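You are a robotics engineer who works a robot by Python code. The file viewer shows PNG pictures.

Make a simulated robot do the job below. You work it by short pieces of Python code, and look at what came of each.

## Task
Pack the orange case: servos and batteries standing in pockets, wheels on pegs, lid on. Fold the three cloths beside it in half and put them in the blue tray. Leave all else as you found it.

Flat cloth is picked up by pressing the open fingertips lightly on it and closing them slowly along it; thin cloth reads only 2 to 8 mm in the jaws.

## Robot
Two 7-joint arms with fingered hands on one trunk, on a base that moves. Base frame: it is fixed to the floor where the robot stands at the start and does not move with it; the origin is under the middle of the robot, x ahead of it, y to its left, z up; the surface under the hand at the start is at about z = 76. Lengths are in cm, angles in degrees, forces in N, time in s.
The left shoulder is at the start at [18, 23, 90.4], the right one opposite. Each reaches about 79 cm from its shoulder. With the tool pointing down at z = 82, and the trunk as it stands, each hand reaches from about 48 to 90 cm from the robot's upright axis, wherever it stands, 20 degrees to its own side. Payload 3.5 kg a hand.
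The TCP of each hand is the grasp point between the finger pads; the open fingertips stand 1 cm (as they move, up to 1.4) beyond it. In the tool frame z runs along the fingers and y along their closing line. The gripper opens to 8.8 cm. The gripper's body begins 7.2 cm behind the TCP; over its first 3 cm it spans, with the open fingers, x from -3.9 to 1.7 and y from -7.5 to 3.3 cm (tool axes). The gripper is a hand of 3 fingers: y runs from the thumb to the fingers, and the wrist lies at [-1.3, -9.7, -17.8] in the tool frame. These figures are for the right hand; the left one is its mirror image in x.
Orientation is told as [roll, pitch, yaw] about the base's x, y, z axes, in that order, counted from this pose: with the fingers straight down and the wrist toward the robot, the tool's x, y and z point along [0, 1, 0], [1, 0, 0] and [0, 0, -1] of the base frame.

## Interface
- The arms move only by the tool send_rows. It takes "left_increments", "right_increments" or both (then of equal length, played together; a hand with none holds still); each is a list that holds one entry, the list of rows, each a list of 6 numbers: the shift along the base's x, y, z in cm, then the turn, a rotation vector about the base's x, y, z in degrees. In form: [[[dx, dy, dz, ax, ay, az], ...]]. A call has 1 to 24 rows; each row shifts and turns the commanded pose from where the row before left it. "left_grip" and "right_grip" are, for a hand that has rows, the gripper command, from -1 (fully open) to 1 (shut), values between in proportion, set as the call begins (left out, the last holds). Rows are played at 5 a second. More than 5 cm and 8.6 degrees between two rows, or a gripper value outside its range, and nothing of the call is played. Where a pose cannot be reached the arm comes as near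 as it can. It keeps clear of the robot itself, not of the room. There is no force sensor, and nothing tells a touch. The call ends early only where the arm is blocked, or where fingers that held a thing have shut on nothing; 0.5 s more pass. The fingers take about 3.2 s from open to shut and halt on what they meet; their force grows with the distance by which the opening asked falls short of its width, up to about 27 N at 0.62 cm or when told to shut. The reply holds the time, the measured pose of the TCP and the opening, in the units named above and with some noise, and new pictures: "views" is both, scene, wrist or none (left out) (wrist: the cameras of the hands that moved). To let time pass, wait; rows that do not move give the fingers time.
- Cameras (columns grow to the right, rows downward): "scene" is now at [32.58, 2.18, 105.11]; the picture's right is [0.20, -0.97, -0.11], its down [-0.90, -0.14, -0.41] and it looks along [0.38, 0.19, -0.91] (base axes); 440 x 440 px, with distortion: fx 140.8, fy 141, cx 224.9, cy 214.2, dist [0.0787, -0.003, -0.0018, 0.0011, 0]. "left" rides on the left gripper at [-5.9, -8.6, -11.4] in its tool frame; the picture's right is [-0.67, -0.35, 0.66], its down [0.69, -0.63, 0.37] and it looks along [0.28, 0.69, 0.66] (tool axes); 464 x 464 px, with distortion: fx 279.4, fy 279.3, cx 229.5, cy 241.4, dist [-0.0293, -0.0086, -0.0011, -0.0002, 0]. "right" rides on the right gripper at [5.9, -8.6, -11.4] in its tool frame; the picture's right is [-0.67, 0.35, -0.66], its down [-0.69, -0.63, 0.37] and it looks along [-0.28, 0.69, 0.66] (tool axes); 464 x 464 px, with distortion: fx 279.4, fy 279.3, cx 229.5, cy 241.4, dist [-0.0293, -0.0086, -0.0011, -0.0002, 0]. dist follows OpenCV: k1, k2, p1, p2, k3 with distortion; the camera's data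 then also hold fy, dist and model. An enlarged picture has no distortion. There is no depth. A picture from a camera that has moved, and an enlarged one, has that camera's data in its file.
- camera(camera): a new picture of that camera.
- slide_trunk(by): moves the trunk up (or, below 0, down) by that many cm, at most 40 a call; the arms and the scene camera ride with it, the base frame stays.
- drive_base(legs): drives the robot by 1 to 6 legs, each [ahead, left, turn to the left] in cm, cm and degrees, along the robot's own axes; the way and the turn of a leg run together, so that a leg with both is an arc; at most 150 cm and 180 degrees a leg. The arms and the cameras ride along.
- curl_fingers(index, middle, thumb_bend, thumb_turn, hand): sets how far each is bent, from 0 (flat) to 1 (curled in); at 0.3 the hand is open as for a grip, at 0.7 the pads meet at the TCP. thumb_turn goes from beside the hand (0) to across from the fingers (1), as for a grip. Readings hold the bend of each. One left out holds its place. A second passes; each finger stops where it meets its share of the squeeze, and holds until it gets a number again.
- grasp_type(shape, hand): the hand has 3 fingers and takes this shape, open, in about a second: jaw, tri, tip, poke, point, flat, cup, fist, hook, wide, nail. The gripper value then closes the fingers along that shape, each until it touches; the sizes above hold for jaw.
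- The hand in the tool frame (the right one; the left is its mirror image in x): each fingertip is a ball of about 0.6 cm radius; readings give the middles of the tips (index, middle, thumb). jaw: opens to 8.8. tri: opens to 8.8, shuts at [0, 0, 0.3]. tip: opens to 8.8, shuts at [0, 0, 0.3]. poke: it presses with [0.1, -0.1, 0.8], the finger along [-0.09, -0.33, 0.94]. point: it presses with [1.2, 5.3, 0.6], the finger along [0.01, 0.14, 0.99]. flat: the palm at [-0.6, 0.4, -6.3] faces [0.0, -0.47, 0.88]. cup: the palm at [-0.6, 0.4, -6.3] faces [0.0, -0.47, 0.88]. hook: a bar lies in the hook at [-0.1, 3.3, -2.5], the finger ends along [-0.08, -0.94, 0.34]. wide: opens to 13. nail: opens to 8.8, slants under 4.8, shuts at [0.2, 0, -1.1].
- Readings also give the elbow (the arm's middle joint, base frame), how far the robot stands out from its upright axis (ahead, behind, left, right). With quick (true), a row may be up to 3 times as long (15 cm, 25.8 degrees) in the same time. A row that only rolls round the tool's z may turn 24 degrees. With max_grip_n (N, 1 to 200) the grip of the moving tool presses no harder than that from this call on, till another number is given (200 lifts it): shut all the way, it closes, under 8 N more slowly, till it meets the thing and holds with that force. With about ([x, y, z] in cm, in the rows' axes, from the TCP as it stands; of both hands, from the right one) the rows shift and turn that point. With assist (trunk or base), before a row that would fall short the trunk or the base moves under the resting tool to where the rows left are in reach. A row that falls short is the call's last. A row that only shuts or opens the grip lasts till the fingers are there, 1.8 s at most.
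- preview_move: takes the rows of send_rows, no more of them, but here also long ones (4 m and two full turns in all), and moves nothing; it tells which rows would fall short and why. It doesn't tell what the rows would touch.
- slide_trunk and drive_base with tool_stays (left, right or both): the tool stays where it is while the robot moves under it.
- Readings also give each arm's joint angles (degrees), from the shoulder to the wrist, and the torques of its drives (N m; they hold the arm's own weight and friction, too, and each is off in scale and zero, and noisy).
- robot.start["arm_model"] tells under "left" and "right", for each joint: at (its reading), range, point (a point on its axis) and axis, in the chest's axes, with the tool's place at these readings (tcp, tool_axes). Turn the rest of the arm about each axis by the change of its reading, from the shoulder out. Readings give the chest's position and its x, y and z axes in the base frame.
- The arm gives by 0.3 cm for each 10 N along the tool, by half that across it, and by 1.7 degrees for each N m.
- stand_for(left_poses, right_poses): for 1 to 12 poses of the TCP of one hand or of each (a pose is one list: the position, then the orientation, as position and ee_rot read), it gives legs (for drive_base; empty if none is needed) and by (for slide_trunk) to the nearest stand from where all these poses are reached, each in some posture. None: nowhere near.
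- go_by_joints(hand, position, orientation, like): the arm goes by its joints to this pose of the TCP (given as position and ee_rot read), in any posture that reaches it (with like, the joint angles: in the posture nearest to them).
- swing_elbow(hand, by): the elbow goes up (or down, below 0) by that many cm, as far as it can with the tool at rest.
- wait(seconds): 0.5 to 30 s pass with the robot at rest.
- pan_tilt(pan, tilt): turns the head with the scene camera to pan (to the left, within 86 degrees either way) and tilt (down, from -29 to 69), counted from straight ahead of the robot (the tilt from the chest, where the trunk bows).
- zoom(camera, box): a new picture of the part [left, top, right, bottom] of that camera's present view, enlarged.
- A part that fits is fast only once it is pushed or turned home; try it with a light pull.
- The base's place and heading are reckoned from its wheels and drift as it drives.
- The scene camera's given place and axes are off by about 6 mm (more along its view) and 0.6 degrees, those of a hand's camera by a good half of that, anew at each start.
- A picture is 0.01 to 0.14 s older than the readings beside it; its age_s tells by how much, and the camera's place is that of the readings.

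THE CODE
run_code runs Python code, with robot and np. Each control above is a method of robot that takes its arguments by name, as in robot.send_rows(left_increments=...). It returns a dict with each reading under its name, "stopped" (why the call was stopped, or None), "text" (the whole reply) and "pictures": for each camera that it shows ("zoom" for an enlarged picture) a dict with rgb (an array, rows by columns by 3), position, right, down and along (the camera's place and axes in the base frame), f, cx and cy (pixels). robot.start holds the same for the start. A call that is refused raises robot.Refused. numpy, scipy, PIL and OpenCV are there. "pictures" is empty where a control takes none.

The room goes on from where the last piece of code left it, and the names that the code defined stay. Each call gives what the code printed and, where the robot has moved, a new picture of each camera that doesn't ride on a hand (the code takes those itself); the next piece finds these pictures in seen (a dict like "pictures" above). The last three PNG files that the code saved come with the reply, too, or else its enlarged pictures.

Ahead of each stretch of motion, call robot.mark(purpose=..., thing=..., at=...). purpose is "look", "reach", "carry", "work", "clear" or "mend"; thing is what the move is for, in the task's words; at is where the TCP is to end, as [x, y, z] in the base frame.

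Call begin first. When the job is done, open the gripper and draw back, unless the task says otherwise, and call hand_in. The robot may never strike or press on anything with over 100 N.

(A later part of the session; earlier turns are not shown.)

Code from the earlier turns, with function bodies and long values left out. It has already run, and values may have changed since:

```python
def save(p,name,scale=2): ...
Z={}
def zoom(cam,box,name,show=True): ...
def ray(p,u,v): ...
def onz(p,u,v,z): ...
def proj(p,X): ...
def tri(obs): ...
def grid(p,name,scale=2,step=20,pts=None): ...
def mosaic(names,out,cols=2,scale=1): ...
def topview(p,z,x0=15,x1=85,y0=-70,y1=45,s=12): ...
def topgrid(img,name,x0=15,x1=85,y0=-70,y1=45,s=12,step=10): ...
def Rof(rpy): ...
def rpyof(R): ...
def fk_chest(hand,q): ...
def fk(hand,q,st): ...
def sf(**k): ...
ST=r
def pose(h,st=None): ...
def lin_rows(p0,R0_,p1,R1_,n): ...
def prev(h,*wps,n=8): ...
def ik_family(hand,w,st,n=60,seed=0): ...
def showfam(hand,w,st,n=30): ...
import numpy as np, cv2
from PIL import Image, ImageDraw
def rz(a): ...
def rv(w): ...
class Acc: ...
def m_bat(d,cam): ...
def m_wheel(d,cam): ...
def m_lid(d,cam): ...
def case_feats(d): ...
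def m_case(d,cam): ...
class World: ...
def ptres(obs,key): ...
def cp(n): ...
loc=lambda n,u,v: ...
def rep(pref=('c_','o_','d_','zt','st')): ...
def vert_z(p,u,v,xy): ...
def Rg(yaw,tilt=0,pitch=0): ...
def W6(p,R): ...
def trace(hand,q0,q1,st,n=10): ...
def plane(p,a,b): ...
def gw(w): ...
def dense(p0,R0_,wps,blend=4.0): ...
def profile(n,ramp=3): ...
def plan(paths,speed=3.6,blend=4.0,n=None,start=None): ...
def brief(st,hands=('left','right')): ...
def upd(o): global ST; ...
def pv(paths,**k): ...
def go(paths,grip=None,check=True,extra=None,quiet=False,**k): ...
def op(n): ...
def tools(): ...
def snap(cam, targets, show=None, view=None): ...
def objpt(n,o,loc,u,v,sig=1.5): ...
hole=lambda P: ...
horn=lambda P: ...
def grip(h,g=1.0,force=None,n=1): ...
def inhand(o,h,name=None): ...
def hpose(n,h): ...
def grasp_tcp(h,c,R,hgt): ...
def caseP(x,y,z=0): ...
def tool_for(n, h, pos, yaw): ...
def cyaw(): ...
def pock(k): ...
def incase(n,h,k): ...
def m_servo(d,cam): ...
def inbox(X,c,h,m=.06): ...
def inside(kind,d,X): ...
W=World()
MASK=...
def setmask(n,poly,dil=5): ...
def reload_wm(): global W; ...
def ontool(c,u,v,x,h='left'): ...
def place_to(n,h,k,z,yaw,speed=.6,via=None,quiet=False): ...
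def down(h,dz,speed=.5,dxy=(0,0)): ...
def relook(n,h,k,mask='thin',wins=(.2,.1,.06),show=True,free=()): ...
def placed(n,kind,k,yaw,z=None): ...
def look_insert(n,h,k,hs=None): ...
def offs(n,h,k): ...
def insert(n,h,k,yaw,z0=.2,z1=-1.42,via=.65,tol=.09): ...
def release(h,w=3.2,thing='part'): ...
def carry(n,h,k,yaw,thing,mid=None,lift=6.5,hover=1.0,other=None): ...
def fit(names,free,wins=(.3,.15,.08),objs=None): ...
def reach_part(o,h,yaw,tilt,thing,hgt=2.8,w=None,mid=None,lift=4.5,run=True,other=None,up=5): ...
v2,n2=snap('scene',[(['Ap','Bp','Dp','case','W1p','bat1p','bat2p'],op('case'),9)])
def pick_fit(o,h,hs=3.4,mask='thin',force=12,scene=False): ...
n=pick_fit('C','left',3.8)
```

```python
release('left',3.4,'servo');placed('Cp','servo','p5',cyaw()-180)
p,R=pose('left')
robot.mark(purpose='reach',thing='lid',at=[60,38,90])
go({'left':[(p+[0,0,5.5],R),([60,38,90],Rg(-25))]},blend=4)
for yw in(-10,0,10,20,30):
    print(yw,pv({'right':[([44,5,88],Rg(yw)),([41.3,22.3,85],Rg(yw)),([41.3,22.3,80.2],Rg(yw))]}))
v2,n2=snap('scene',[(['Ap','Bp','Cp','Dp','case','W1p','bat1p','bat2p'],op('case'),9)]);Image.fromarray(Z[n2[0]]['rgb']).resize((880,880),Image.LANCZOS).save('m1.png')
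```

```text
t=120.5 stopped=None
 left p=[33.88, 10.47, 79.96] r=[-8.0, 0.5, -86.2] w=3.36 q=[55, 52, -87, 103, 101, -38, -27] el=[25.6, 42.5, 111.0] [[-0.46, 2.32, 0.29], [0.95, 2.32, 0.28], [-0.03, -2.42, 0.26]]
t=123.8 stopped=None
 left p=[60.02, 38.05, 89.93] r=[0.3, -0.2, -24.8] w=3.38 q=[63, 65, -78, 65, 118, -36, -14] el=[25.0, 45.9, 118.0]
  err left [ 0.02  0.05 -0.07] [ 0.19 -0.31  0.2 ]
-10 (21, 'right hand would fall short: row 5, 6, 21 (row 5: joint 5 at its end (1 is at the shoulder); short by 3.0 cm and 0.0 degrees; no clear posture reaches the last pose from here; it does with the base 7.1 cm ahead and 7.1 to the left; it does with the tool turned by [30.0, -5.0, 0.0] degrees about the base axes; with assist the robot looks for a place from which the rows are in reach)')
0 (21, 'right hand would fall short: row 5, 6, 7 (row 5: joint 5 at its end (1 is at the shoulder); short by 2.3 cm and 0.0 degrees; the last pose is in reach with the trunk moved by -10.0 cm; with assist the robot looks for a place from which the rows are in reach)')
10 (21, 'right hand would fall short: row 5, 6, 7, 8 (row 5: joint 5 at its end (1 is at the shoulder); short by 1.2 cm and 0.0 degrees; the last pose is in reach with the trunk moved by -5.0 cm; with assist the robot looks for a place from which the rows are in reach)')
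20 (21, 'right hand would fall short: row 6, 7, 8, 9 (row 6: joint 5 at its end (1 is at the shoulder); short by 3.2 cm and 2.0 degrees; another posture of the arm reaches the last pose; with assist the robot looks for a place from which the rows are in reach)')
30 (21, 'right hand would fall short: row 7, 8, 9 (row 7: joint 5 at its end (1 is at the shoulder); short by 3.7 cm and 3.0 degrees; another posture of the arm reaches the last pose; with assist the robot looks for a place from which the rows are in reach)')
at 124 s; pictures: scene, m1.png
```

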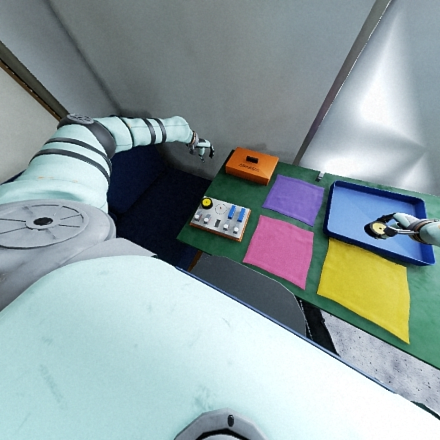

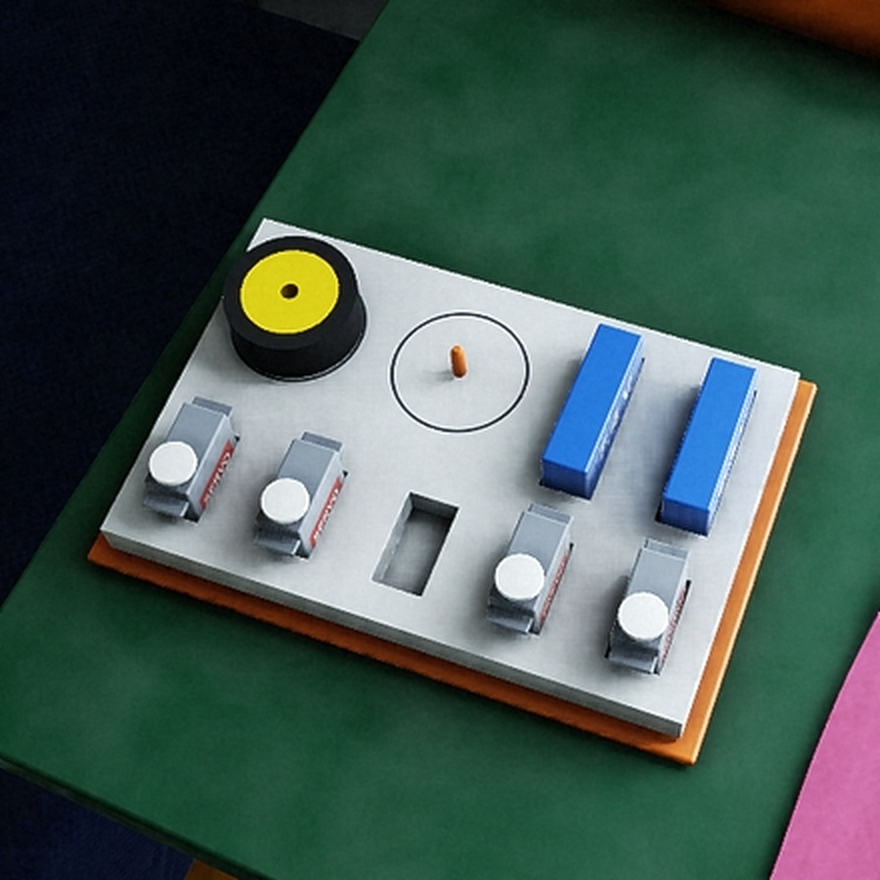

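```python
robot.mark(purpose='carry',thing='wheel',at=[41.3,22.3,80.2])
o=upd(robot.slide_trunk(by=-13,tool_stays='both'));print(brief(o),o['chest position'],o['chest axes'],o['trunk travel left (down, up)'])
for yw in(-10,0,10,20,30):
    print(yw,pv({'right':[([44,5,88],Rg(yw)),([41.3,22.3,85],Rg(yw)),([41.3,22.3,80.2],Rg(yw))]}))
```

```text
t=126.5 stopped=None
 left p=[60.04, 38.03, 90.07] r=[0.4, -0.3, -24.9] w=3.38 q=[81, 87, -76, 89, 115, -47, 5] el=[23.9, 50.0, 112.5]
 right p=[50.0, -36.02, 89.13] r=[0.1, -0.1, -4.8] w=5.45 q=[82, 101, -81, 124, -136, 56, -130] el=[17.5, -52.0, 115.5] [4.07, 0.01, 109.36] [[0.9745, 0.0, -0.2245], [0.0, 1.0, -0.0001], [0.2245, 0.0001, 0.9745]] [-16.3, 29.2]
-10 (21, "right hand would fall short: row 18, 19 (row 18: the arm would meet the robot's body; short by 2.2 cm and 0.0 degrees; no clear posture reaches the last pose from here; it does with the base 7.1 cm ahead and 7.1 to the left; it does with the tool turned by [12.0, 9.0, 0.0] degrees about the base axes; with assist the robot looks for a place from which the rows are in reach)")
0 (21, "right hand would fall short: row 19 (row 19: the arm would meet the robot's body; short by 1.2 cm and 0.0 degrees; another posture of the arm reaches the last pose; with assist the robot looks for a place from which the rows are in reach)")
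10 (21, 'every row is in reach')
20 (21, 'every row is in reach')
30 (21, 'every row is in reach')
at 126 s; pictures: scene
```

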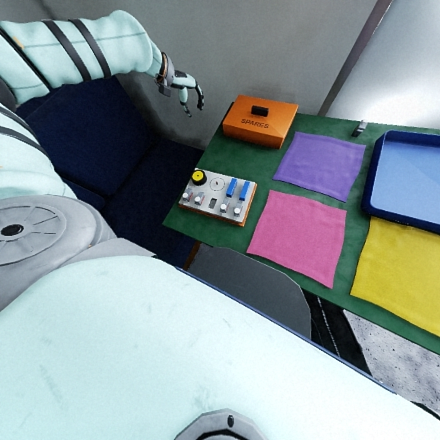

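```python
vr,nr=snap('right',[(['W2_h'],hpose('W2_h','right')[0]+[0,0,1.5],3.8)]);setmask(nr[0],MASK['wheel'],7)
print(fit(nr,['o_W2_h']),W.P['o_W2_h'],W.sd['o_W2_h']);W.draw(nr,'m2.png')
tp,Rt=tool_for('W2_h','right',caseP(*pock('g2'),2.6),20);print(tp,rpyof(Rt))
go({'right':[([45,3,88],Rg(20)),(tp+[0,0,3.5],Rt),(tp,Rt)]},speed=3.8,blend=3)
names=relook('W2_h','right','g2',mask='wheel',wins=(.3,.15,.08,.05))
```

```text
(44, 0.13) [ 0.19  0.1  -1.73 -0.36  0.48  0.  ] [0.04 0.02 0.04 0.37 0.33 0.  ]
[41.14 22.16 82.72] [ 0.41 -0.61 25.  ]
t=131.5 stopped=None
 right p=[41.2, 22.08, 82.64] r=[0.7, -0.7, 24.5] w=5.45 q=[111, 2, -94, 87, -150, 80, -105] el=[37.2, -10.0, 109.8]
  err right [ 0.06 -0.08 -0.08] [ 0.3   0.04 -0.49]
(237, 0.36) [ 0.11  0.12 -1.69 -0.37  0.6   0.  ] [0.05 0.02 0.04 0.38 0.34 0.  ] views [ 0.   -0.03 -0.06  0.02 -0.02 -0.05] [-0.   -0.01  0.03  0.   -0.   -0.03]
offset [-0.03 -0.07  2.57] tilt(x,y) [ 0.13 -0.26] yaw 15.21
at 132 s; pictures: scene, m2.png, m1.png
```

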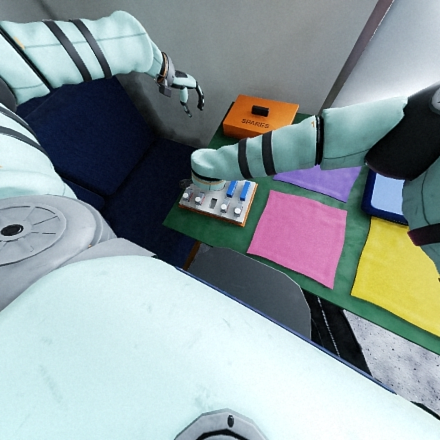

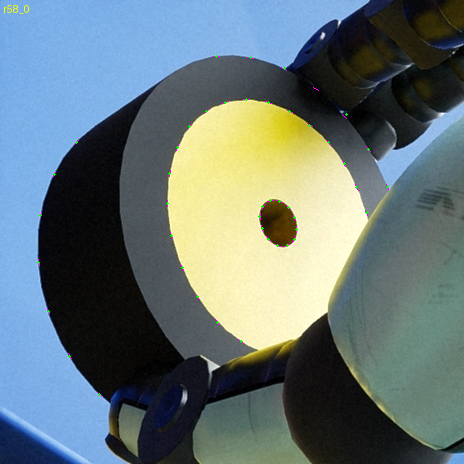

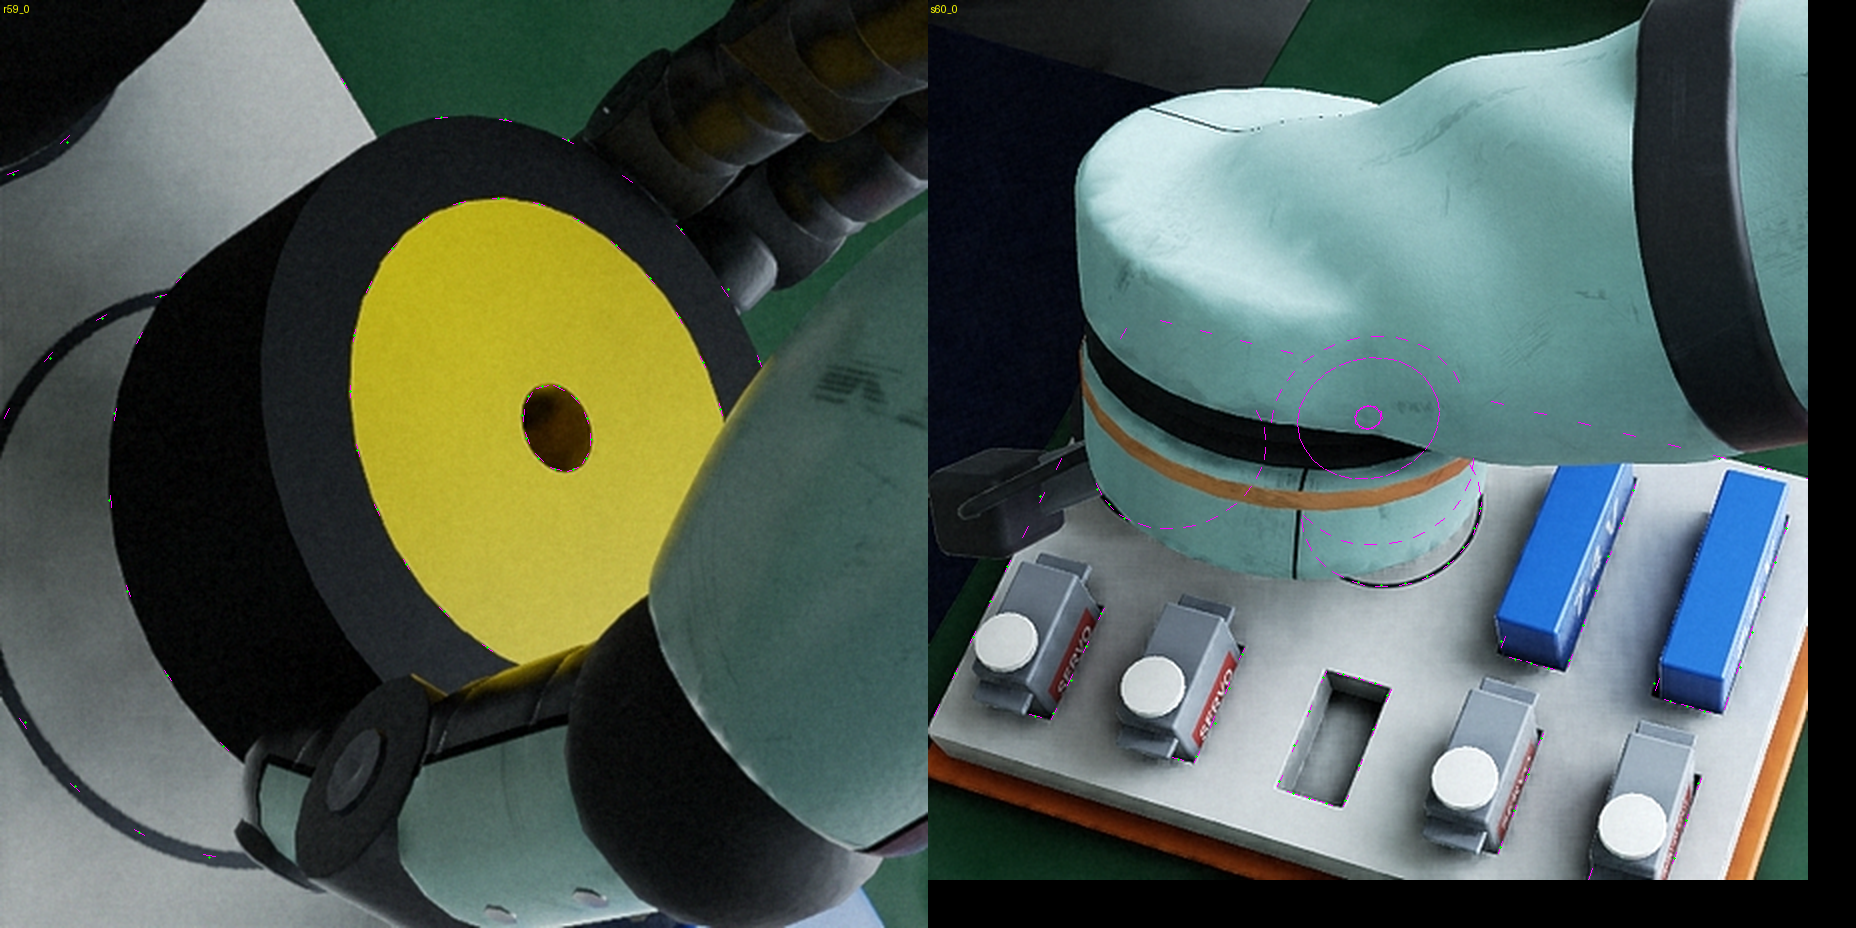

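```python
if insert('W2_h','right','g2',20,z0=2.0,z1=.03,via=None): names=relook('W2_h','right','g2',mask='wheel')
```

```text
offset [-0.06 -0.03  1.99] tilt(x,y) [0.01 0.34] yaw 15.80
t=133.7 stopped=None
 right p=[41.26, 22.11, 80.12] r=[0.2, -0.6, 25.0] w=5.45 q=[108, 0, -96, 84, -151, 78, -104] el=[36.9, -9.6, 108.2]
  err right [ 0.07 -0.05  0.02] [ 0.09  0.04 -0.1 ]
offset [ 0.04 -0.06  0.05] tilt(x,y) [0.05 0.25] yaw 15.70
(206, 0.4) [-0.    0.16 -1.59 -0.12  1.21  0.  ] [0.06 0.02 0.05 0.4  0.39 0.  ] views [ 0.01 -0.02 -0.08  0.03 -0.03 -0.06] [-0.   -0.01  0.04  0.01  0.   -0.04]
offset [-0.08 -0.05  0.15] tilt(x,y) [0.7  0.17] yaw 15.70
at 134 s; pictures: scene, m1.png
```

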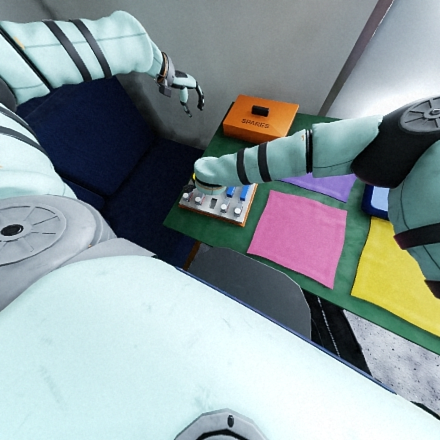

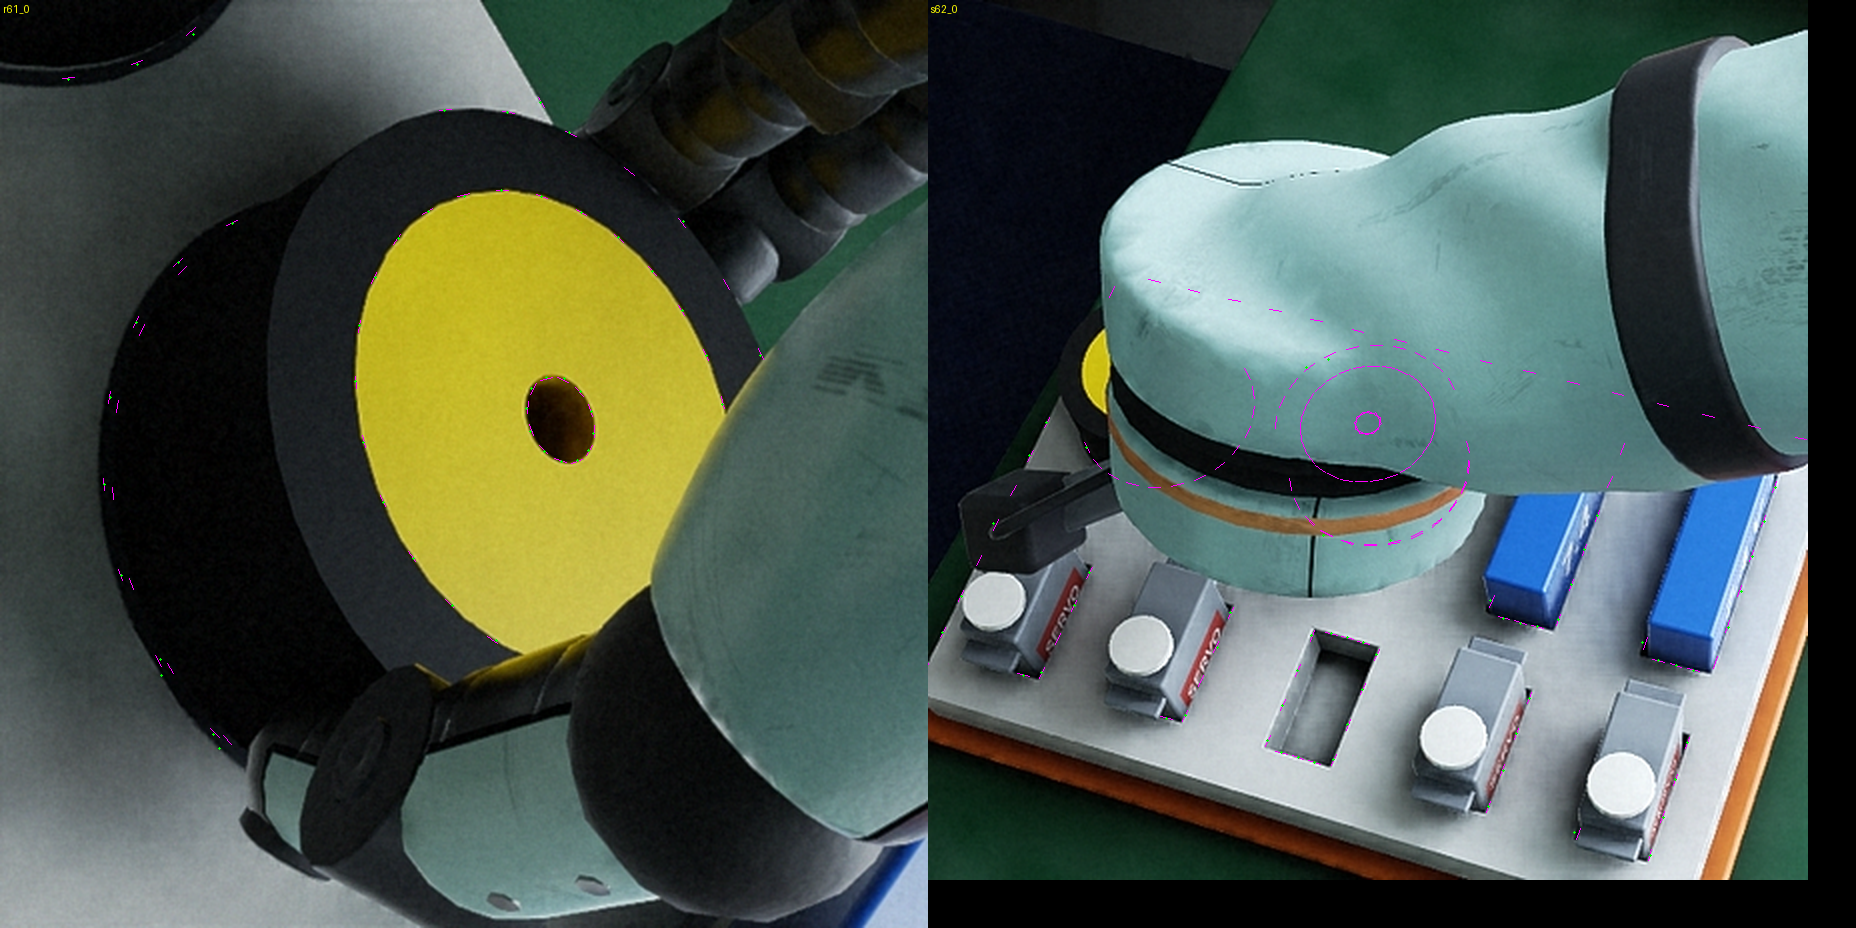

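```python
release('right',7.0,'wheel');placed('W2p','wheel','g2',0,z=W.P['o_case'][2])
p,R=pose('right');robot.mark(purpose='reach',thing='last servo',at=[81.4,-18.9,79.2])
go({'right':[(p+[0,0,5.5],R),([55,-14,89],Rg(15))]},blend=4)
q0=np.array(ST['right_joint angles'])
fam=ik_family('right',W6([64,-19,90],Rg(80,-20)),ST,80)
for q,e in fam:print(q.round(0),e.round(0))
qA=min((q for q,e in fam if q[5]<0),key=lambda q:abs(q[2]+85));qB=min((q for q,e in fam if q[5]>0),key=lambda q:abs(q[2]+85))
trace('right',q0,qA,ST);print();trace('right',q0,qB,ST)
```

```text
t=135.2 stopped=None
 right p=[41.26, 22.11, 80.13] r=[0.2, -0.6, 25.0] w=7.18 q=[108, 0, -96, 84, -151, 78, -104] el=[36.9, -9.6, 108.2] [[0.51, 4.44, 0.4], [-0.94, 4.0, 0.24], [-0.03, -4.16, 0.25]]
t=139.3 stopped=None
 right p=[54.92, -14.01, 88.99] r=[0.0, -0.1, 15.3] w=7.01 q=[106, 67, -98, 116, -138, 60, -123] el=[33.0, -41.8, 116.0]
  err right [-0.08 -0.01 -0.01] [ 0.03 -0.1   0.3 ]
[  62.   11.   21.   83.   84. -135.  -25.] [ 34. -25.  90.]
[  60.   21.    8.   83.   90. -122.  -24.] [ 34. -30.  91.]
[  66.    3.   32.   83.   77. -143.  -28.] [ 35. -21.  91.]
[  68.    0.   36.   83.   74. -145.  -29.] [ 35. -19.  91.]
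[  70.   -2.   40.   83.   71. -147.  -31.] [ 35. -18.  92.]
[  70.   -3.   41.   83.   70. -147.  -32.] [ 35. -18.  92.]
[  70.   -3.   41.   83.   70. -147.  -32.] [ 35. -18.  92.]
[  70.   -3.   41.   83.   70. -147.  -32.] [ 35. -18.  92.]
[  70.   -3.   42.   83.   70. -147.  -32.] [ 35. -18.  92.]
[  71.   -4.   43.   83.   69. -148.  -33.] [ 35. -17.  92.]
[  71.   -4.   43.   83.   68. -148.  -33.] [ 35. -17.  93.]
[ 65.  49. -29.  83. 105. -85. -29.] [ 33. -40.  99.]
[ 68.  53. -36.  83. 108. -78. -30.] [ 33. -42. 101.]
[ 77.  61. -54.  84. 115. -65. -35.] [ 33. -43. 105.]
[104.  66. -98.  84. 138. -41. -54.] [ 34. -42. 115.]
[ 111.   65. -110.   84.  148.  -36.  -62.] [ 34. -41. 117.]
[ 131.    2.  147.   83.  -48.  -90. -119.] [ 37. -12. 119.]
[ 131.    2.  147.   83.  -48.  -90. -119.] [ 37. -12. 119.]
[ 128.   55. -140.   83. -164.  -30.  -99.] [ 35. -35. 123.]
[ 128.   55. -140.   83. -164.  -30.  -99.] [ 35. -35. 123.]
[ 128.   55. -140.   83. -164.  -30.  -99.] [ 35. -35. 123.]
[ 128.   55. -141.   83. -164.  -30.  -99.] [ 35. -35. 123.]
[ 128.   55. -141.   83. -164.  -30.  -99.] [ 35. -35. 123.]
[ 67.   1.  35.  83. 140. 145.  36.] [ 35. -20.  91.]
[  60.   26.    2.   83. -164.  116.   79.] [ 34. -32.  91.]
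[  60.   26.    2.   83. -164.  116.   79.] [ 34. -32.  91.]
[  60.   26.    2.   83. -164.  116.   79.] [ 34. -32.  91.]
[  60.   27.    2.   83. -164.  116.   79.] [ 34. -32.  92.]
[  61.   38.  -13.   83. -143.  100.   92.] [ 33. -37.  94.]
[ 78. -10.  56.  84. 114. 149.  16.] [ 35. -14.  95.]
[ 81. -11.  61.  84. 111. 148.  14.] [ 36. -13.  96.]
[ 82. -12.  63.  84. 109. 147.  13.] [ 36. -12.  96.]
[  63.   46.  -24.   83. -129.   89.  100.] [ 33. -40.  97.]
[  68.   53.  -36.   83. -117.   78.  105.] [ 33. -42. 100.]
[ 99. -16.  91.  84.  96. 134.   6.] [ 36.  -9. 103.]
[  73.   58.  -46.   84. -107.   71.  108.] [ 33. -42. 103.]
[  73.   59.  -47.   84. -106.   70.  108.] [ 33. -43. 104.]
[  75.   60.  -51.   84. -103.   67.  109.] [ 33. -43. 104.]
[ 78.  62. -57.  84. -98.  63. 110.] [ 33. -43. 106.]
[ 107.   66. -103.   84.  -58.   39.  103.] [ 34. -41. 116.]
[131.   2. 147.  83.  79.  90.   8.] [ 37. -12. 119.]
[131.   2. 147.  83.  79.  90.   8.] [ 37. -12. 119.]
[ 121.   60. -128.   84.  -24.   31.   83.] [ 34. -38. 120.]
[ 122.   60. -128.   84.  -22.   31.   82.] [ 34. -38. 121.]
[ 126.   57. -137.   84.   -6.   30.   70.] [ 34. -36. 122.]
0.0 tcp [ 55. -14.  88.] z [ 0.  0. -1.] cam [ 45. -11. 100.] wrist [ 46. -18. 106.] elbow [ 33. -42. 116.]
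0.1 tcp [ 51. -10.  88.] z [-0.3  0.3 -0.9] cam [ 46. -10. 103.] wrist [ 47. -19. 106.] elbow [ 33. -42. 116.]
0.2 tcp [50. -6. 91.] z [-0.4  0.7 -0.6] cam [ 49. -10. 106.] wrist [ 48. -19. 106.] elbow [ 33. -42. 116.]
0.3 tcp [52. -3. 95.] z [-0.3  0.9 -0.2] cam [ 54. -12. 108.] wrist [ 50. -20. 106.] elbow [ 33. -42. 116.]
0.4 tcp [57. -3. 99.] z [0.  1.  0.1] cam [ 58. -15. 109.] wrist [ 51. -21. 106.] elbow [ 33. -42. 116.]
0.5 tcp [ 63.  -5. 102.] z [0.4 0.8 0.3] cam [ 62. -20. 107.] wrist [ 52. -22. 106.] elbow [ 33. -42. 115.]
0.6 tcp [ 68. -10. 102.] z [0.8 0.5 0.3] cam [ 63. -24. 104.] wrist [ 53. -23. 106.] elbow [ 33. -42. 115.]
0.7 tcp [ 71. -15.  99.] z [1.  0.2 0. ] cam [ 62. -27. 101.] wrist [ 55. -24. 107.] elbow [ 34. -42. 115.]
0.8 tcp [ 71. -19.  95.] z [ 0.9 -0.1 -0.3] cam [ 59. -28.  98.] wrist [ 56. -25. 107.] elbow [ 34. -42. 115.]
0.9 tcp [ 68. -20.  91.] z [ 0.7 -0.2 -0.7] cam [ 56. -28.  97.] wrist [ 57. -26. 107.] elbow [ 34. -42. 115.]
1.0 tcp [ 64. -19.  90.] z [ 0.3 -0.1 -0.9] cam [ 53. -26.  99.] wrist [ 57. -28. 107.] elbow [ 34. -42. 115.]

0.0 tcp [ 55. -14.  88.] z [ 0.  0. -1.] cam [ 45. -11. 100.] wrist [ 46. -18. 106.] elbow [ 33. -42. 116.]
0.1 tcp [ 55. -13.  88.] z [-0.1  0.3 -1. ] cam [ 49. -10. 102.] wrist [ 47. -19. 106.] elbow [ 33. -42. 116.]
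0.2 tcp [ 56. -13.  89.] z [-0.   0.6 -0.8] cam [ 53. -11. 104.] wrist [ 48. -19. 106.] elbow [ 33. -42. 116.]
0.3 tcp [ 58. -13.  89.] z [ 0.1  0.7 -0.7] cam [ 57. -14. 104.] wrist [ 50. -20. 106.] elbow [ 33. -42. 116.]
0.4 tcp [ 60. -13.  90.] z [ 0.3  0.8 -0.5] cam [ 60. -18. 104.] wrist [ 51. -21. 106.] elbow [ 33. -42. 116.]
0.5 tcp [ 62. -15.  90.] z [ 0.6  0.7 -0.4] cam [ 61. -23. 103.] wrist [ 52. -22. 106.] elbow [ 33. -41. 116.]
0.6 tcp [ 63. -16.  90.] z [ 0.8  0.5 -0.4] cam [ 61. -26. 101.] wrist [ 53. -23. 106.] elbow [ 34. -41. 116.]
0.7 tcp [ 64. -18.  90.] z [ 0.8  0.2 -0.5] cam [ 59. -29.  99.] wrist [ 55. -24. 106.] elbow [ 34. -41. 116.]
0.8 tcp [ 64. -19.  89.] z [ 0.8  0.  -0.7] cam [ 57. -29.  98.] wrist [ 56. -25. 107.] elbow [ 34. -41. 116.]
0.9 tcp [ 64. -19.  89.] z [ 0.6 -0.1 -0.8] cam [ 54. -28.  98.] wrist [ 57. -26. 107.] elbow [ 34. -41. 116.]
1.0 tcp [ 64. -19.  90.] z [ 0.3 -0.1 -0.9] cam [ 53. -26.  99.] wrist [ 57. -28. 107.] elbow [ 34. -41. 116.]
at 139 s; pictures: scene
```

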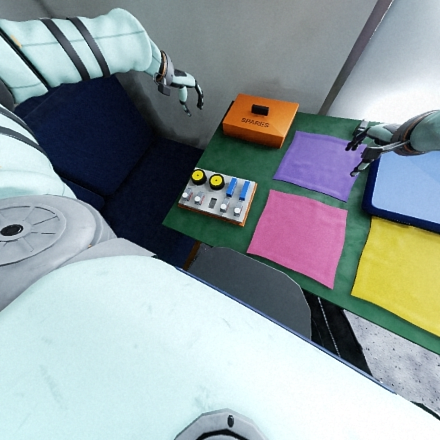

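```python
w=W6([64,-19,90],Rg(80,-20))
o=upd(robot.go_by_joints(hand='right',position=w[:3],orientation=w[3:],like=[90,64,-75,84,125,-52,-43]));print(brief(o))
```

```text
t=143.6 stopped=None
 left p=[60.05, 38.07, 89.94] r=[0.3, -0.2, -24.9] w=3.38 q=[82, 88, -76, 89, 115, -47, 5] el=[23.9, 50.1, 112.5]
 right p=[63.98, -19.04, 90.0] r=[-19.9, 0.2, 80.2] w=7.03 q=[87, 65, -72, 84, 122, -53, -42] el=[33.0, -43.1, 109.2]
at 144 s; pictures: scene
```

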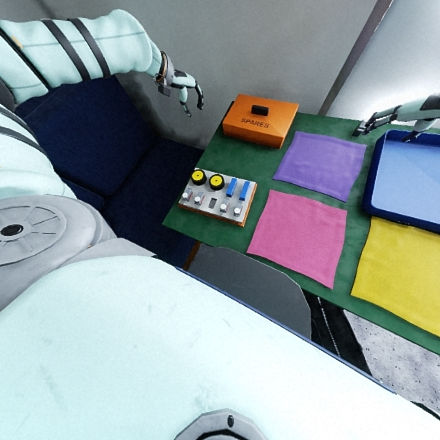

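```python
o=upd(robot.slide_trunk(by=-15,tool_stays='both'));print(brief(o),o['chest position'],o['trunk travel left (down, up)'])
RE=Rg(W.P['o_E'][5]+90,-20);tE=grasp_tcp('right',op('E'),RE,2.8)
dl=W.P['d_lid'];RL=Rg(W.P['o_lid'][5]);tL=grasp_tcp('left',op('lid'),RL,dl[2]+1.1)
paths={'right':[(tE+[-1.5,0,6],RE),(tE+[0,0,3.5],RE),(tE,RE)],'left':[(tL+[-1,1,6.5],RL),(tL+[0,0,3],RL),(tL,RL)]}
print(tE,tL,pv(paths,blend=3,speed=3))
v2,n2=snap('scene',[(['E'],op('E')+[0,0,2],4),(['lid'],op('lid')+[0,0,4],12),(['case'],op('case'),11)]);W.draw(n2,'m1.png')
```

```text
t=146.5 stopped=None
 left p=[60.01, 38.02, 90.1] r=[0.4, -0.3, -24.8] w=3.38 q=[111, 107, -61, 100, 133, -81, 22] el=[24.9, 51.4, 98.3]
 right p=[63.98, -19.03, 90.11] r=[-20.0, 0.3, 80.2] w=7.03 q=[119, 83, -64, 99, 134, -77, -18] el=[36.5, -45.9, 97.7] [12.22, 0.04, 91.08] [-1.3, 44.2]
[ 81.21 -18.85  79.04] [75.51 18.08 83.  ] (13, 'every row is in reach')
at 147 s; pictures: scene, m1.png
```

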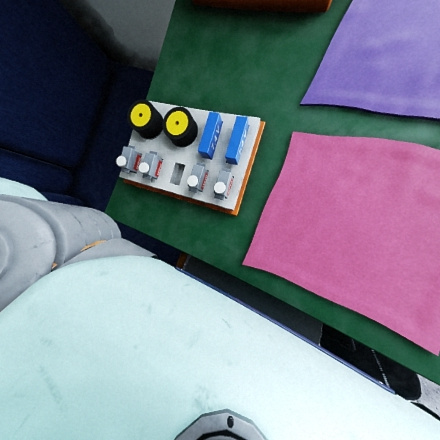

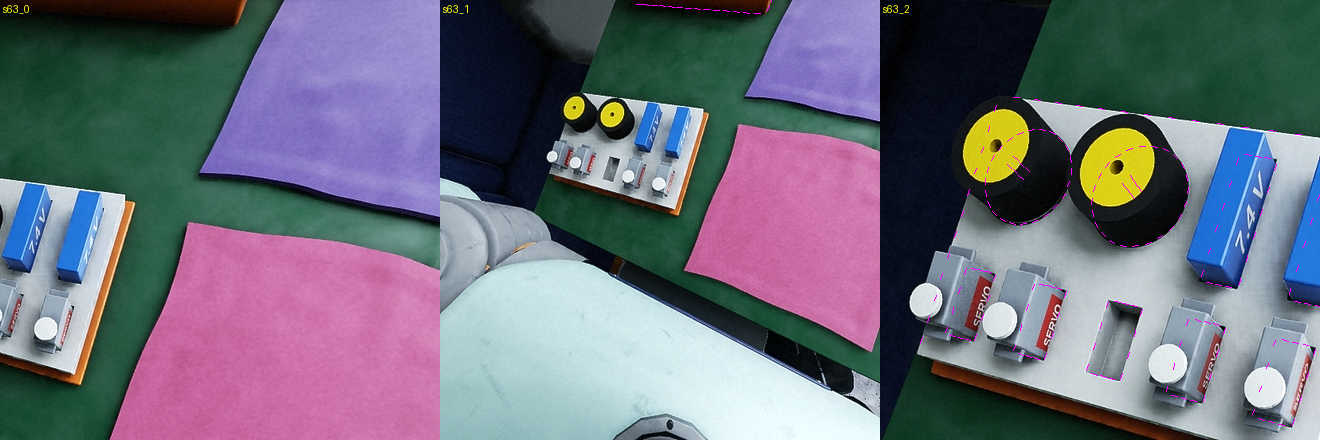

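```python
for q in n2: W.im[q]['objs']=[]
robot.mark(purpose='reach',thing='last servo and lid handle',at=list(map(float,tE)))
go(paths,grip={'right':gw(3.9)},blend=3,speed=2.8)
v0,n0=snap('right',[(['E'],op('E')+[0,0,2],4)]);setmask(n0[0],MASK['thin'],7)
X=op('E').copy();print(fit(n0,['o_E']),'moved by',op('E')-X,W.P['o_E'])
v1,n1=snap('left',[(['lid'],op('lid')+[0,0,7],5),(['lid'],op('lid')+[0,0,5],25)])
W.draw(n0+n1,'m1.png')
```

```text
t=150.4 stopped=None
 right p=[81.24, -18.83, 78.9] r=[-20.0, -0.2, 83.4] w=3.86 q=[113, 50, -63, 41, 135, -81, -54] el=[46.6, -33.1, 91.5]
 left p=[75.47, 18.1, 82.81] r=[-0.6, 0.0, -1.5] w=3.38 q=[119, 63, -72, 82, 97, -85, 72] el=[43.7, 38.3, 95.4]
  err right [ 0.03  0.02 -0.14] [ 0.2  -0.02 -0.35]
  err left [-0.04  0.02 -0.19] [-0.6   0.01 -0.44]
(62, 0.15) moved by [-0.01 -0.09  0.  ] [ 81.39 -18.96   0.     0.     0.    -6.08]
at 150 s; pictures: scene, m1.png
```

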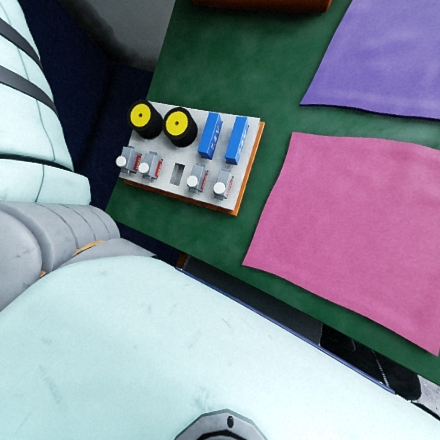

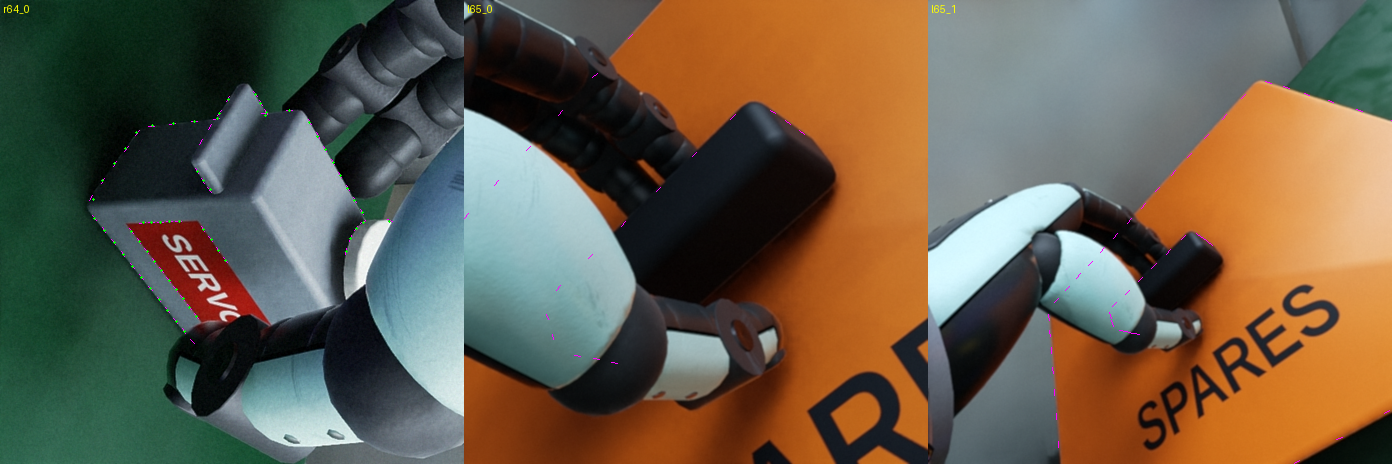

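```python
for q in n1: setmask(q,MASK['thin']+[],9)
v3,n3=snap('right',[(['lid'],op('lid')+[0,0,4],14)]);setmask(n3[0],MASK['thin'],9)
W.measure(n1+n3,.3);W.measure(['zlid','l_lid','r_lid','l_handle'],.15)
ks=[k for k in W.meas if k[1]=='lid']
for win in (.2,.1):
    W.solve(free=['o_lid','d_lid','v_'+v1,'v_'+v3],keys=ks);W.measure(n1+n3+['zlid','l_lid','r_lid','l_handle'],win)
print(W.solve(free=['o_lid','d_lid','v_'+v1,'v_'+v3],keys=ks),W.P['o_lid'],W.P['d_lid'],W.sd['d_lid'])
W.draw(n1+n3,'m2.png')
o=upd(robot.send_rows(left_increments=[[[0]*6]],right_increments=[[[0]*6]],left_grip=1,right_grip=1,max_grip_n=17));print(brief(o),o['left_fingertips'],o['right_fingertips'])
inhand('E','right');inhand('lid','left')
v,nE=snap('right',[(['E_h'],op('E')+[0,0,1.8],3.8)]);setmask(nE[0],MASK['thin'],7)
print(fit(nE,['o_E_h']),W.P['o_E_h'])
v,nL=snap('left',[(['lid_h'],op('lid')+[0,0,7],5),(['lid_h'],op('lid')+[0,0,5],25)])
for q in nL: setmask(q,MASK['thin'],7)
print(fit(nL,['o_lid_h']),W.P['o_lid_h'],W.sd['o_lid_h']);W.draw(nE+nL,'m1.png')
```

```text
(240, 0.21) [75.5  18.17  0.    0.    0.   -1.03] [17.46 26.13  5.6   1.52  6.91  2.55] [0.03 0.02 0.02 0.04 0.02 0.02]
t=152.2 stopped=None
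 left p=[75.49, 18.09, 82.79] r=[-0.6, 0.0, -1.5] w=1.15 q=[119, 63, -72, 82, 97, -85, 72] el=[43.7, 38.3, 95.4]
 right p=[81.25, -18.84, 78.88] r=[-20.0, -0.3, 83.4] w=1.49 q=[113, 50, -63, 41, 135, -81, -54] el=[46.6, -33.1, 91.5] [[-0.49, 1.17, 0.36], [1.0, 1.22, 0.31], [-0.05, -1.22, 0.24]] [[0.56, 1.18, 0.29], [-0.89, 1.34, 0.23], [0.01, -1.54, 0.18]]
(61, 0.3) [ 0.14 -0.12 -2.87  1.43  1.24 -0.07]
(33, 0.21) [-0.1   0.07 -6.77 -0.19 -0.01  0.14] [0.04 0.02 0.02 0.11 0.19 0.28]
at 152 s; pictures: scene, m2.png, m1.png
```

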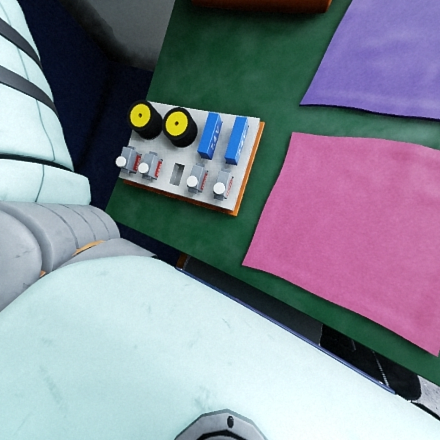

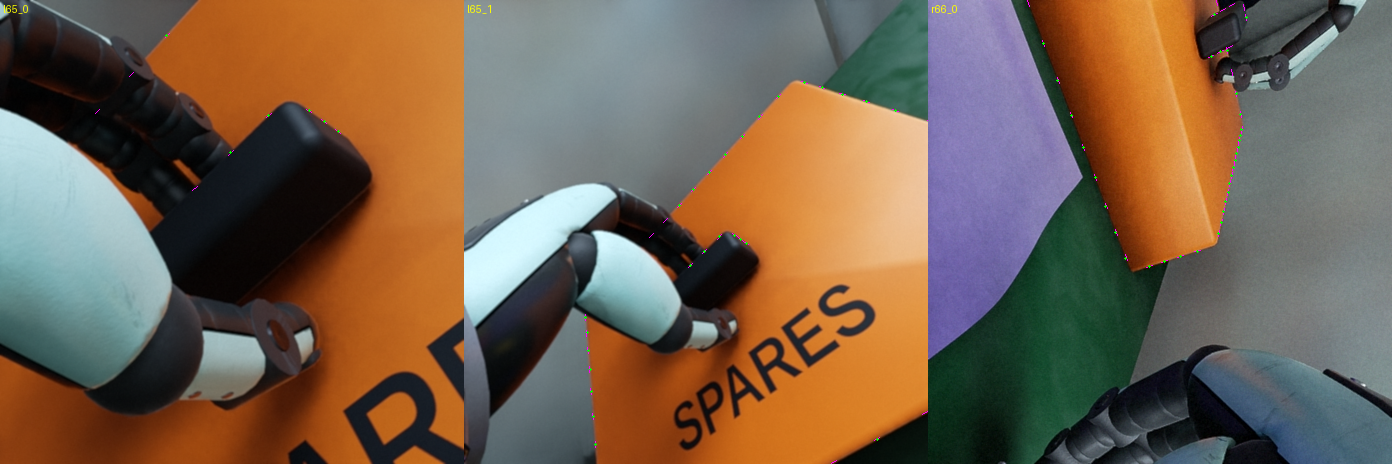

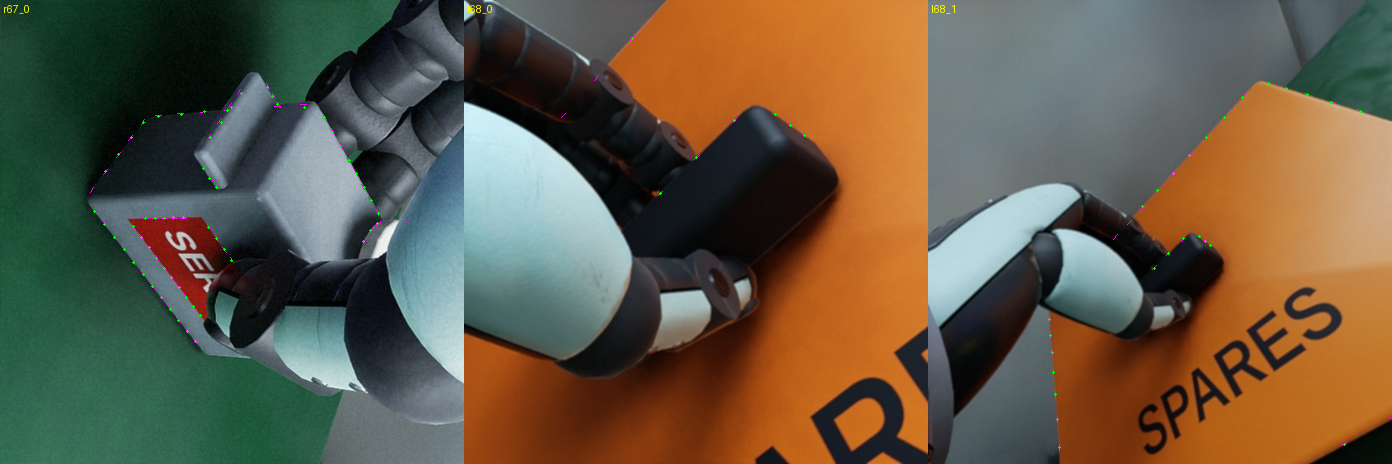

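```python
def chest(h):
    hs=[0,15,28];x=np.polyval(np.polyfit(hs,[12.2,4.07,-.45],2),h);z=np.polyval(np.polyfit(hs,[91.1,109.36,122.74],2),h);a=np.polyval(np.polyfit(hs,[29.4,12.97,4.28],2),h)
    return {'chest axes':rv([0,a,0]).T,'chest position':[x,0,z]}
tp,Rt=tool_for('E_h','right',caseP(*pock('p3'),1),cyaw())
for h in(15,20,25):
    print(h,'right',[(q.round().astype(int).tolist(),e.round().tolist()) for q,e in ik_family('right',W6(tp,Rt),chest(h),30) if q[5]<0 and -110<q[2]<-40][:3])
    for z in(83.3,89.5): print('   lid',z,[(q.round().astype(int).tolist(),e.round().tolist()) for q,e in ik_family('left',W6([37.8,20.8,z],Rg(4)),chest(h),30) if q[5]<0 and -110<q[2]<-10][:2])
pl,Rl=pose('left');pr,Rr=pose('right')
robot.mark(purpose='carry',thing='last servo and lid',at=list(map(float,tp)))
go({'left':[(pl+[0,0,4.5],Rl),([62,25,89.7],Rg(2))],'right':[(pr+[-.8,0,5],Rr),([55,-8,88],Rg(88,-20))]},blend=3,speed=3.2)
v,nL=snap('left',[(['lid_h'],hpose('lid_h','left')[0]+[0,0,7],5),(['lid_h'],hpose('lid_h','left')[0]+[0,0,5],25)])
for q in nL: setmask(q,MASK['thin'],7)
print(fit(nL,['o_lid_h'],wins=(.8,.4,.2,.1)),W.P['o_lid_h'],W.sd['o_lid_h']);W.draw(nL,'m1.png')
```

```text
15 right [([32, -23, -47, 104, 40, -112, -3], [17.0, -9.0, 82.0]), ([34, -22, -48, 104, 41, -111, -1], [18.0, -9.0, 82.0]), ([36, -20, -48, 104, 43, -111, 1], [19.0, -10.0, 82.0])]
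   lid 83.3 []
   lid 89.5 []
20 right [([30, -16, -50, 97, 38, -96, -8], [17.0, -12.0, 87.0]), ([30, -16, -50, 97, 38, -96, -8], [17.0, -12.0, 87.0]), ([23, -22, -46, 97, 33, -98, -16], [13.0, -10.0, 87.0])]
   lid 83.3 [([7, 21, -14, 141, 46, -123, 72], [8.0, 34.0, 85.0]), ([7, 23, -15, 141, 47, -123, 74], [8.0, 35.0, 85.0])]
   lid 89.5 []
25 right [([21, -18, -47, 88, 32, -84, -21], [13.0, -12.0, 92.0]), ([20, -19, -46, 88, 31, -84, -23], [12.0, -12.0, 92.0]), ([16, -22, -44, 88, 28, -85, -27], [10.0, -10.0, 92.0])]
   lid 83.3 [([0, 18, -16, 131, 33, -105, 60], [4.0, 33.0, 89.0]), ([14, 48, -37, 132, 42, -101, 92], [12.0, 45.0, 97.0])]
   lid 89.5 [([7, 19, -13, 139, 49, -126, 72], [8.0, 33.0, 90.0]), ([8, 21, -14, 139, 49, -126, 74], [9.0, 34.0, 90.0])]
t=155.8 stopped=None
 left p=[61.96, 25.0, 89.78] r=[0.3, 0.2, 2.0] w=1.15 q=[126, 88, -69, 112, 113, -99, 87] el=[33.9, 47.1, 99.4]
 right p=[55.0, -7.92, 88.04] r=[-19.8, -0.2, 88.1] w=1.46 q=[124, 77, -65, 119, 124, -69, -1] el=[38.6, -43.6, 98.6]
  err left [-0.04  0.    0.08] [ 0.29  0.21 -0.  ]
  err right [0.   0.08 0.04] [0.21 0.19 0.1 ]
(34, 0.27) [-0.26  0.14 -6.75  0.45  1.38  2.11] [0.02 0.02 0.02 0.11 0.15 0.27]
at 156 s; pictures: scene, m1.png
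```

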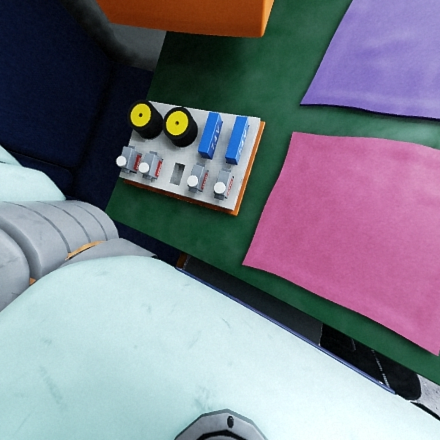

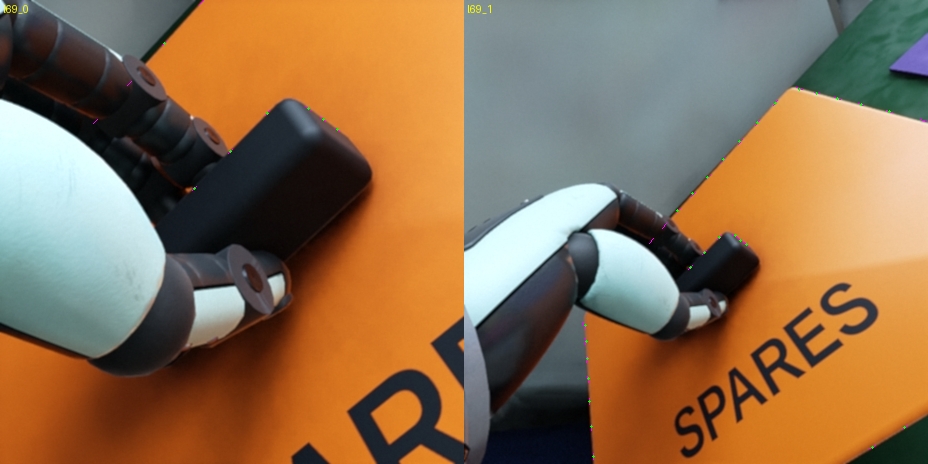

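```python
o=upd(robot.slide_trunk(by=26.5,tool_stays='both'));print(brief(o),o['chest position'],o['trunk travel left (down, up)'])
v,nE=snap('right',[(['E_h'],hpose('E_h','right')[0]+[0,0,1.8],3.8)]);setmask(nE[0],MASK['thin'],7)
v2,nE2=snap('scene',[(['E_h'],hpose('E_h','right')[0]+[0,0,1.8],3.8)])
print(fit(nE+nE2,['o_E_h']),W.P['o_E_h']);W.draw(nE+nE2,'m1.png')
tp,Rt=tool_for('E_h','right',caseP(*pock('p3'),1),cyaw());print(tp,rpyof(Rt))
print(pv({'right':[(tp+[0,0,4],Rt),(tp,Rt),(tp-[0,0,2.5],Rt)]}))
```

```text
t=160.5 stopped=None
 left p=[61.94, 25.02, 89.65] r=[0.3, 0.2, 2.0] w=1.08 q=[75, 55, -87, 80, 67, -52, 78] el=[30.1, 40.9, 117.9]
 right p=[55.02, -8.0, 87.94] r=[-19.8, -0.2, 88.1] w=1.49 q=[71, 46, -81, 84, 101, -35, -40] el=[31.4, -37.7, 114.1] [0.03, 0.05, 121.31] [-27.8, 17.7]
(120, 0.57) [ 0.08 -0.11 -2.92  1.89  1.68 -1.63]
[33.04 20.66 82.3 ] [-21.7    1.57  95.39]
(15, 'every row is in reach')
at 160 s; pictures: scene, m1.png
```

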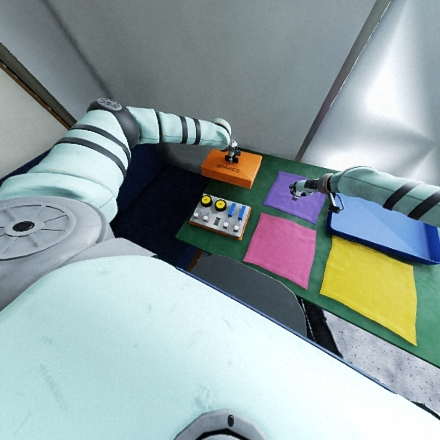

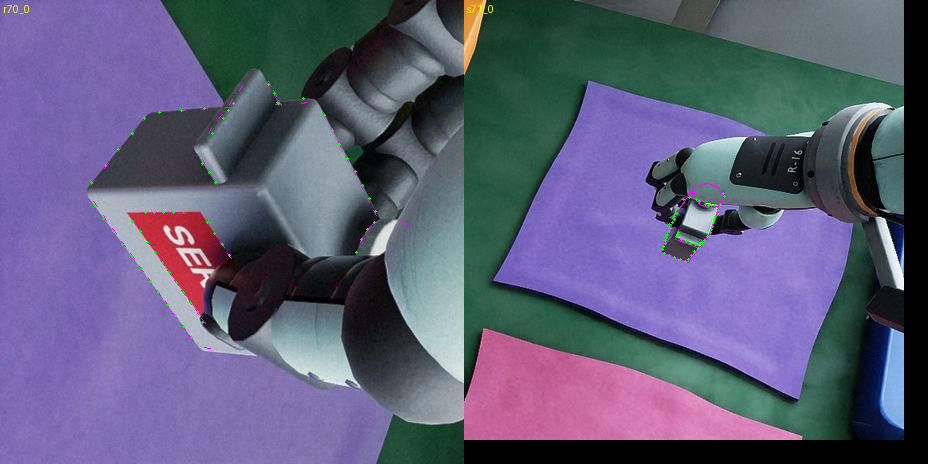

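```python
go({'right':[(tp+[0,0,4.2],Rt),(tp,Rt)]},speed=3.6,blend=2.5)
names=relook('E_h','right','p3',wins=(.3,.15,.08,.05))
```

```text
t=164.4 stopped=None
 right p=[33.05, 20.65, 82.35] r=[-21.7, 1.7, 95.5] w=1.46 q=[66, 3, -87, 86, 46, -55, 23] el=[30.2, -17.2, 104.9]
  err right [ 0.01 -0.01  0.05] [-0.13 -0.01  0.11]
(279, 0.43) [ 0.09 -0.11 -2.69  1.9   0.08 -0.14] [0.02 0.02 0.02 0.24 0.31 0.25] views [ 0.07 -0.06  0.09  0.09  0.14  0.1 ] [-0.02 -0.    0.02 -0.01  0.01 -0.02]
offset [ 0.02 -0.01  1.28] tilt(x,y) [-1.6   0.07] yaw 1.64
at 164 s; pictures: scene, m1.png
```

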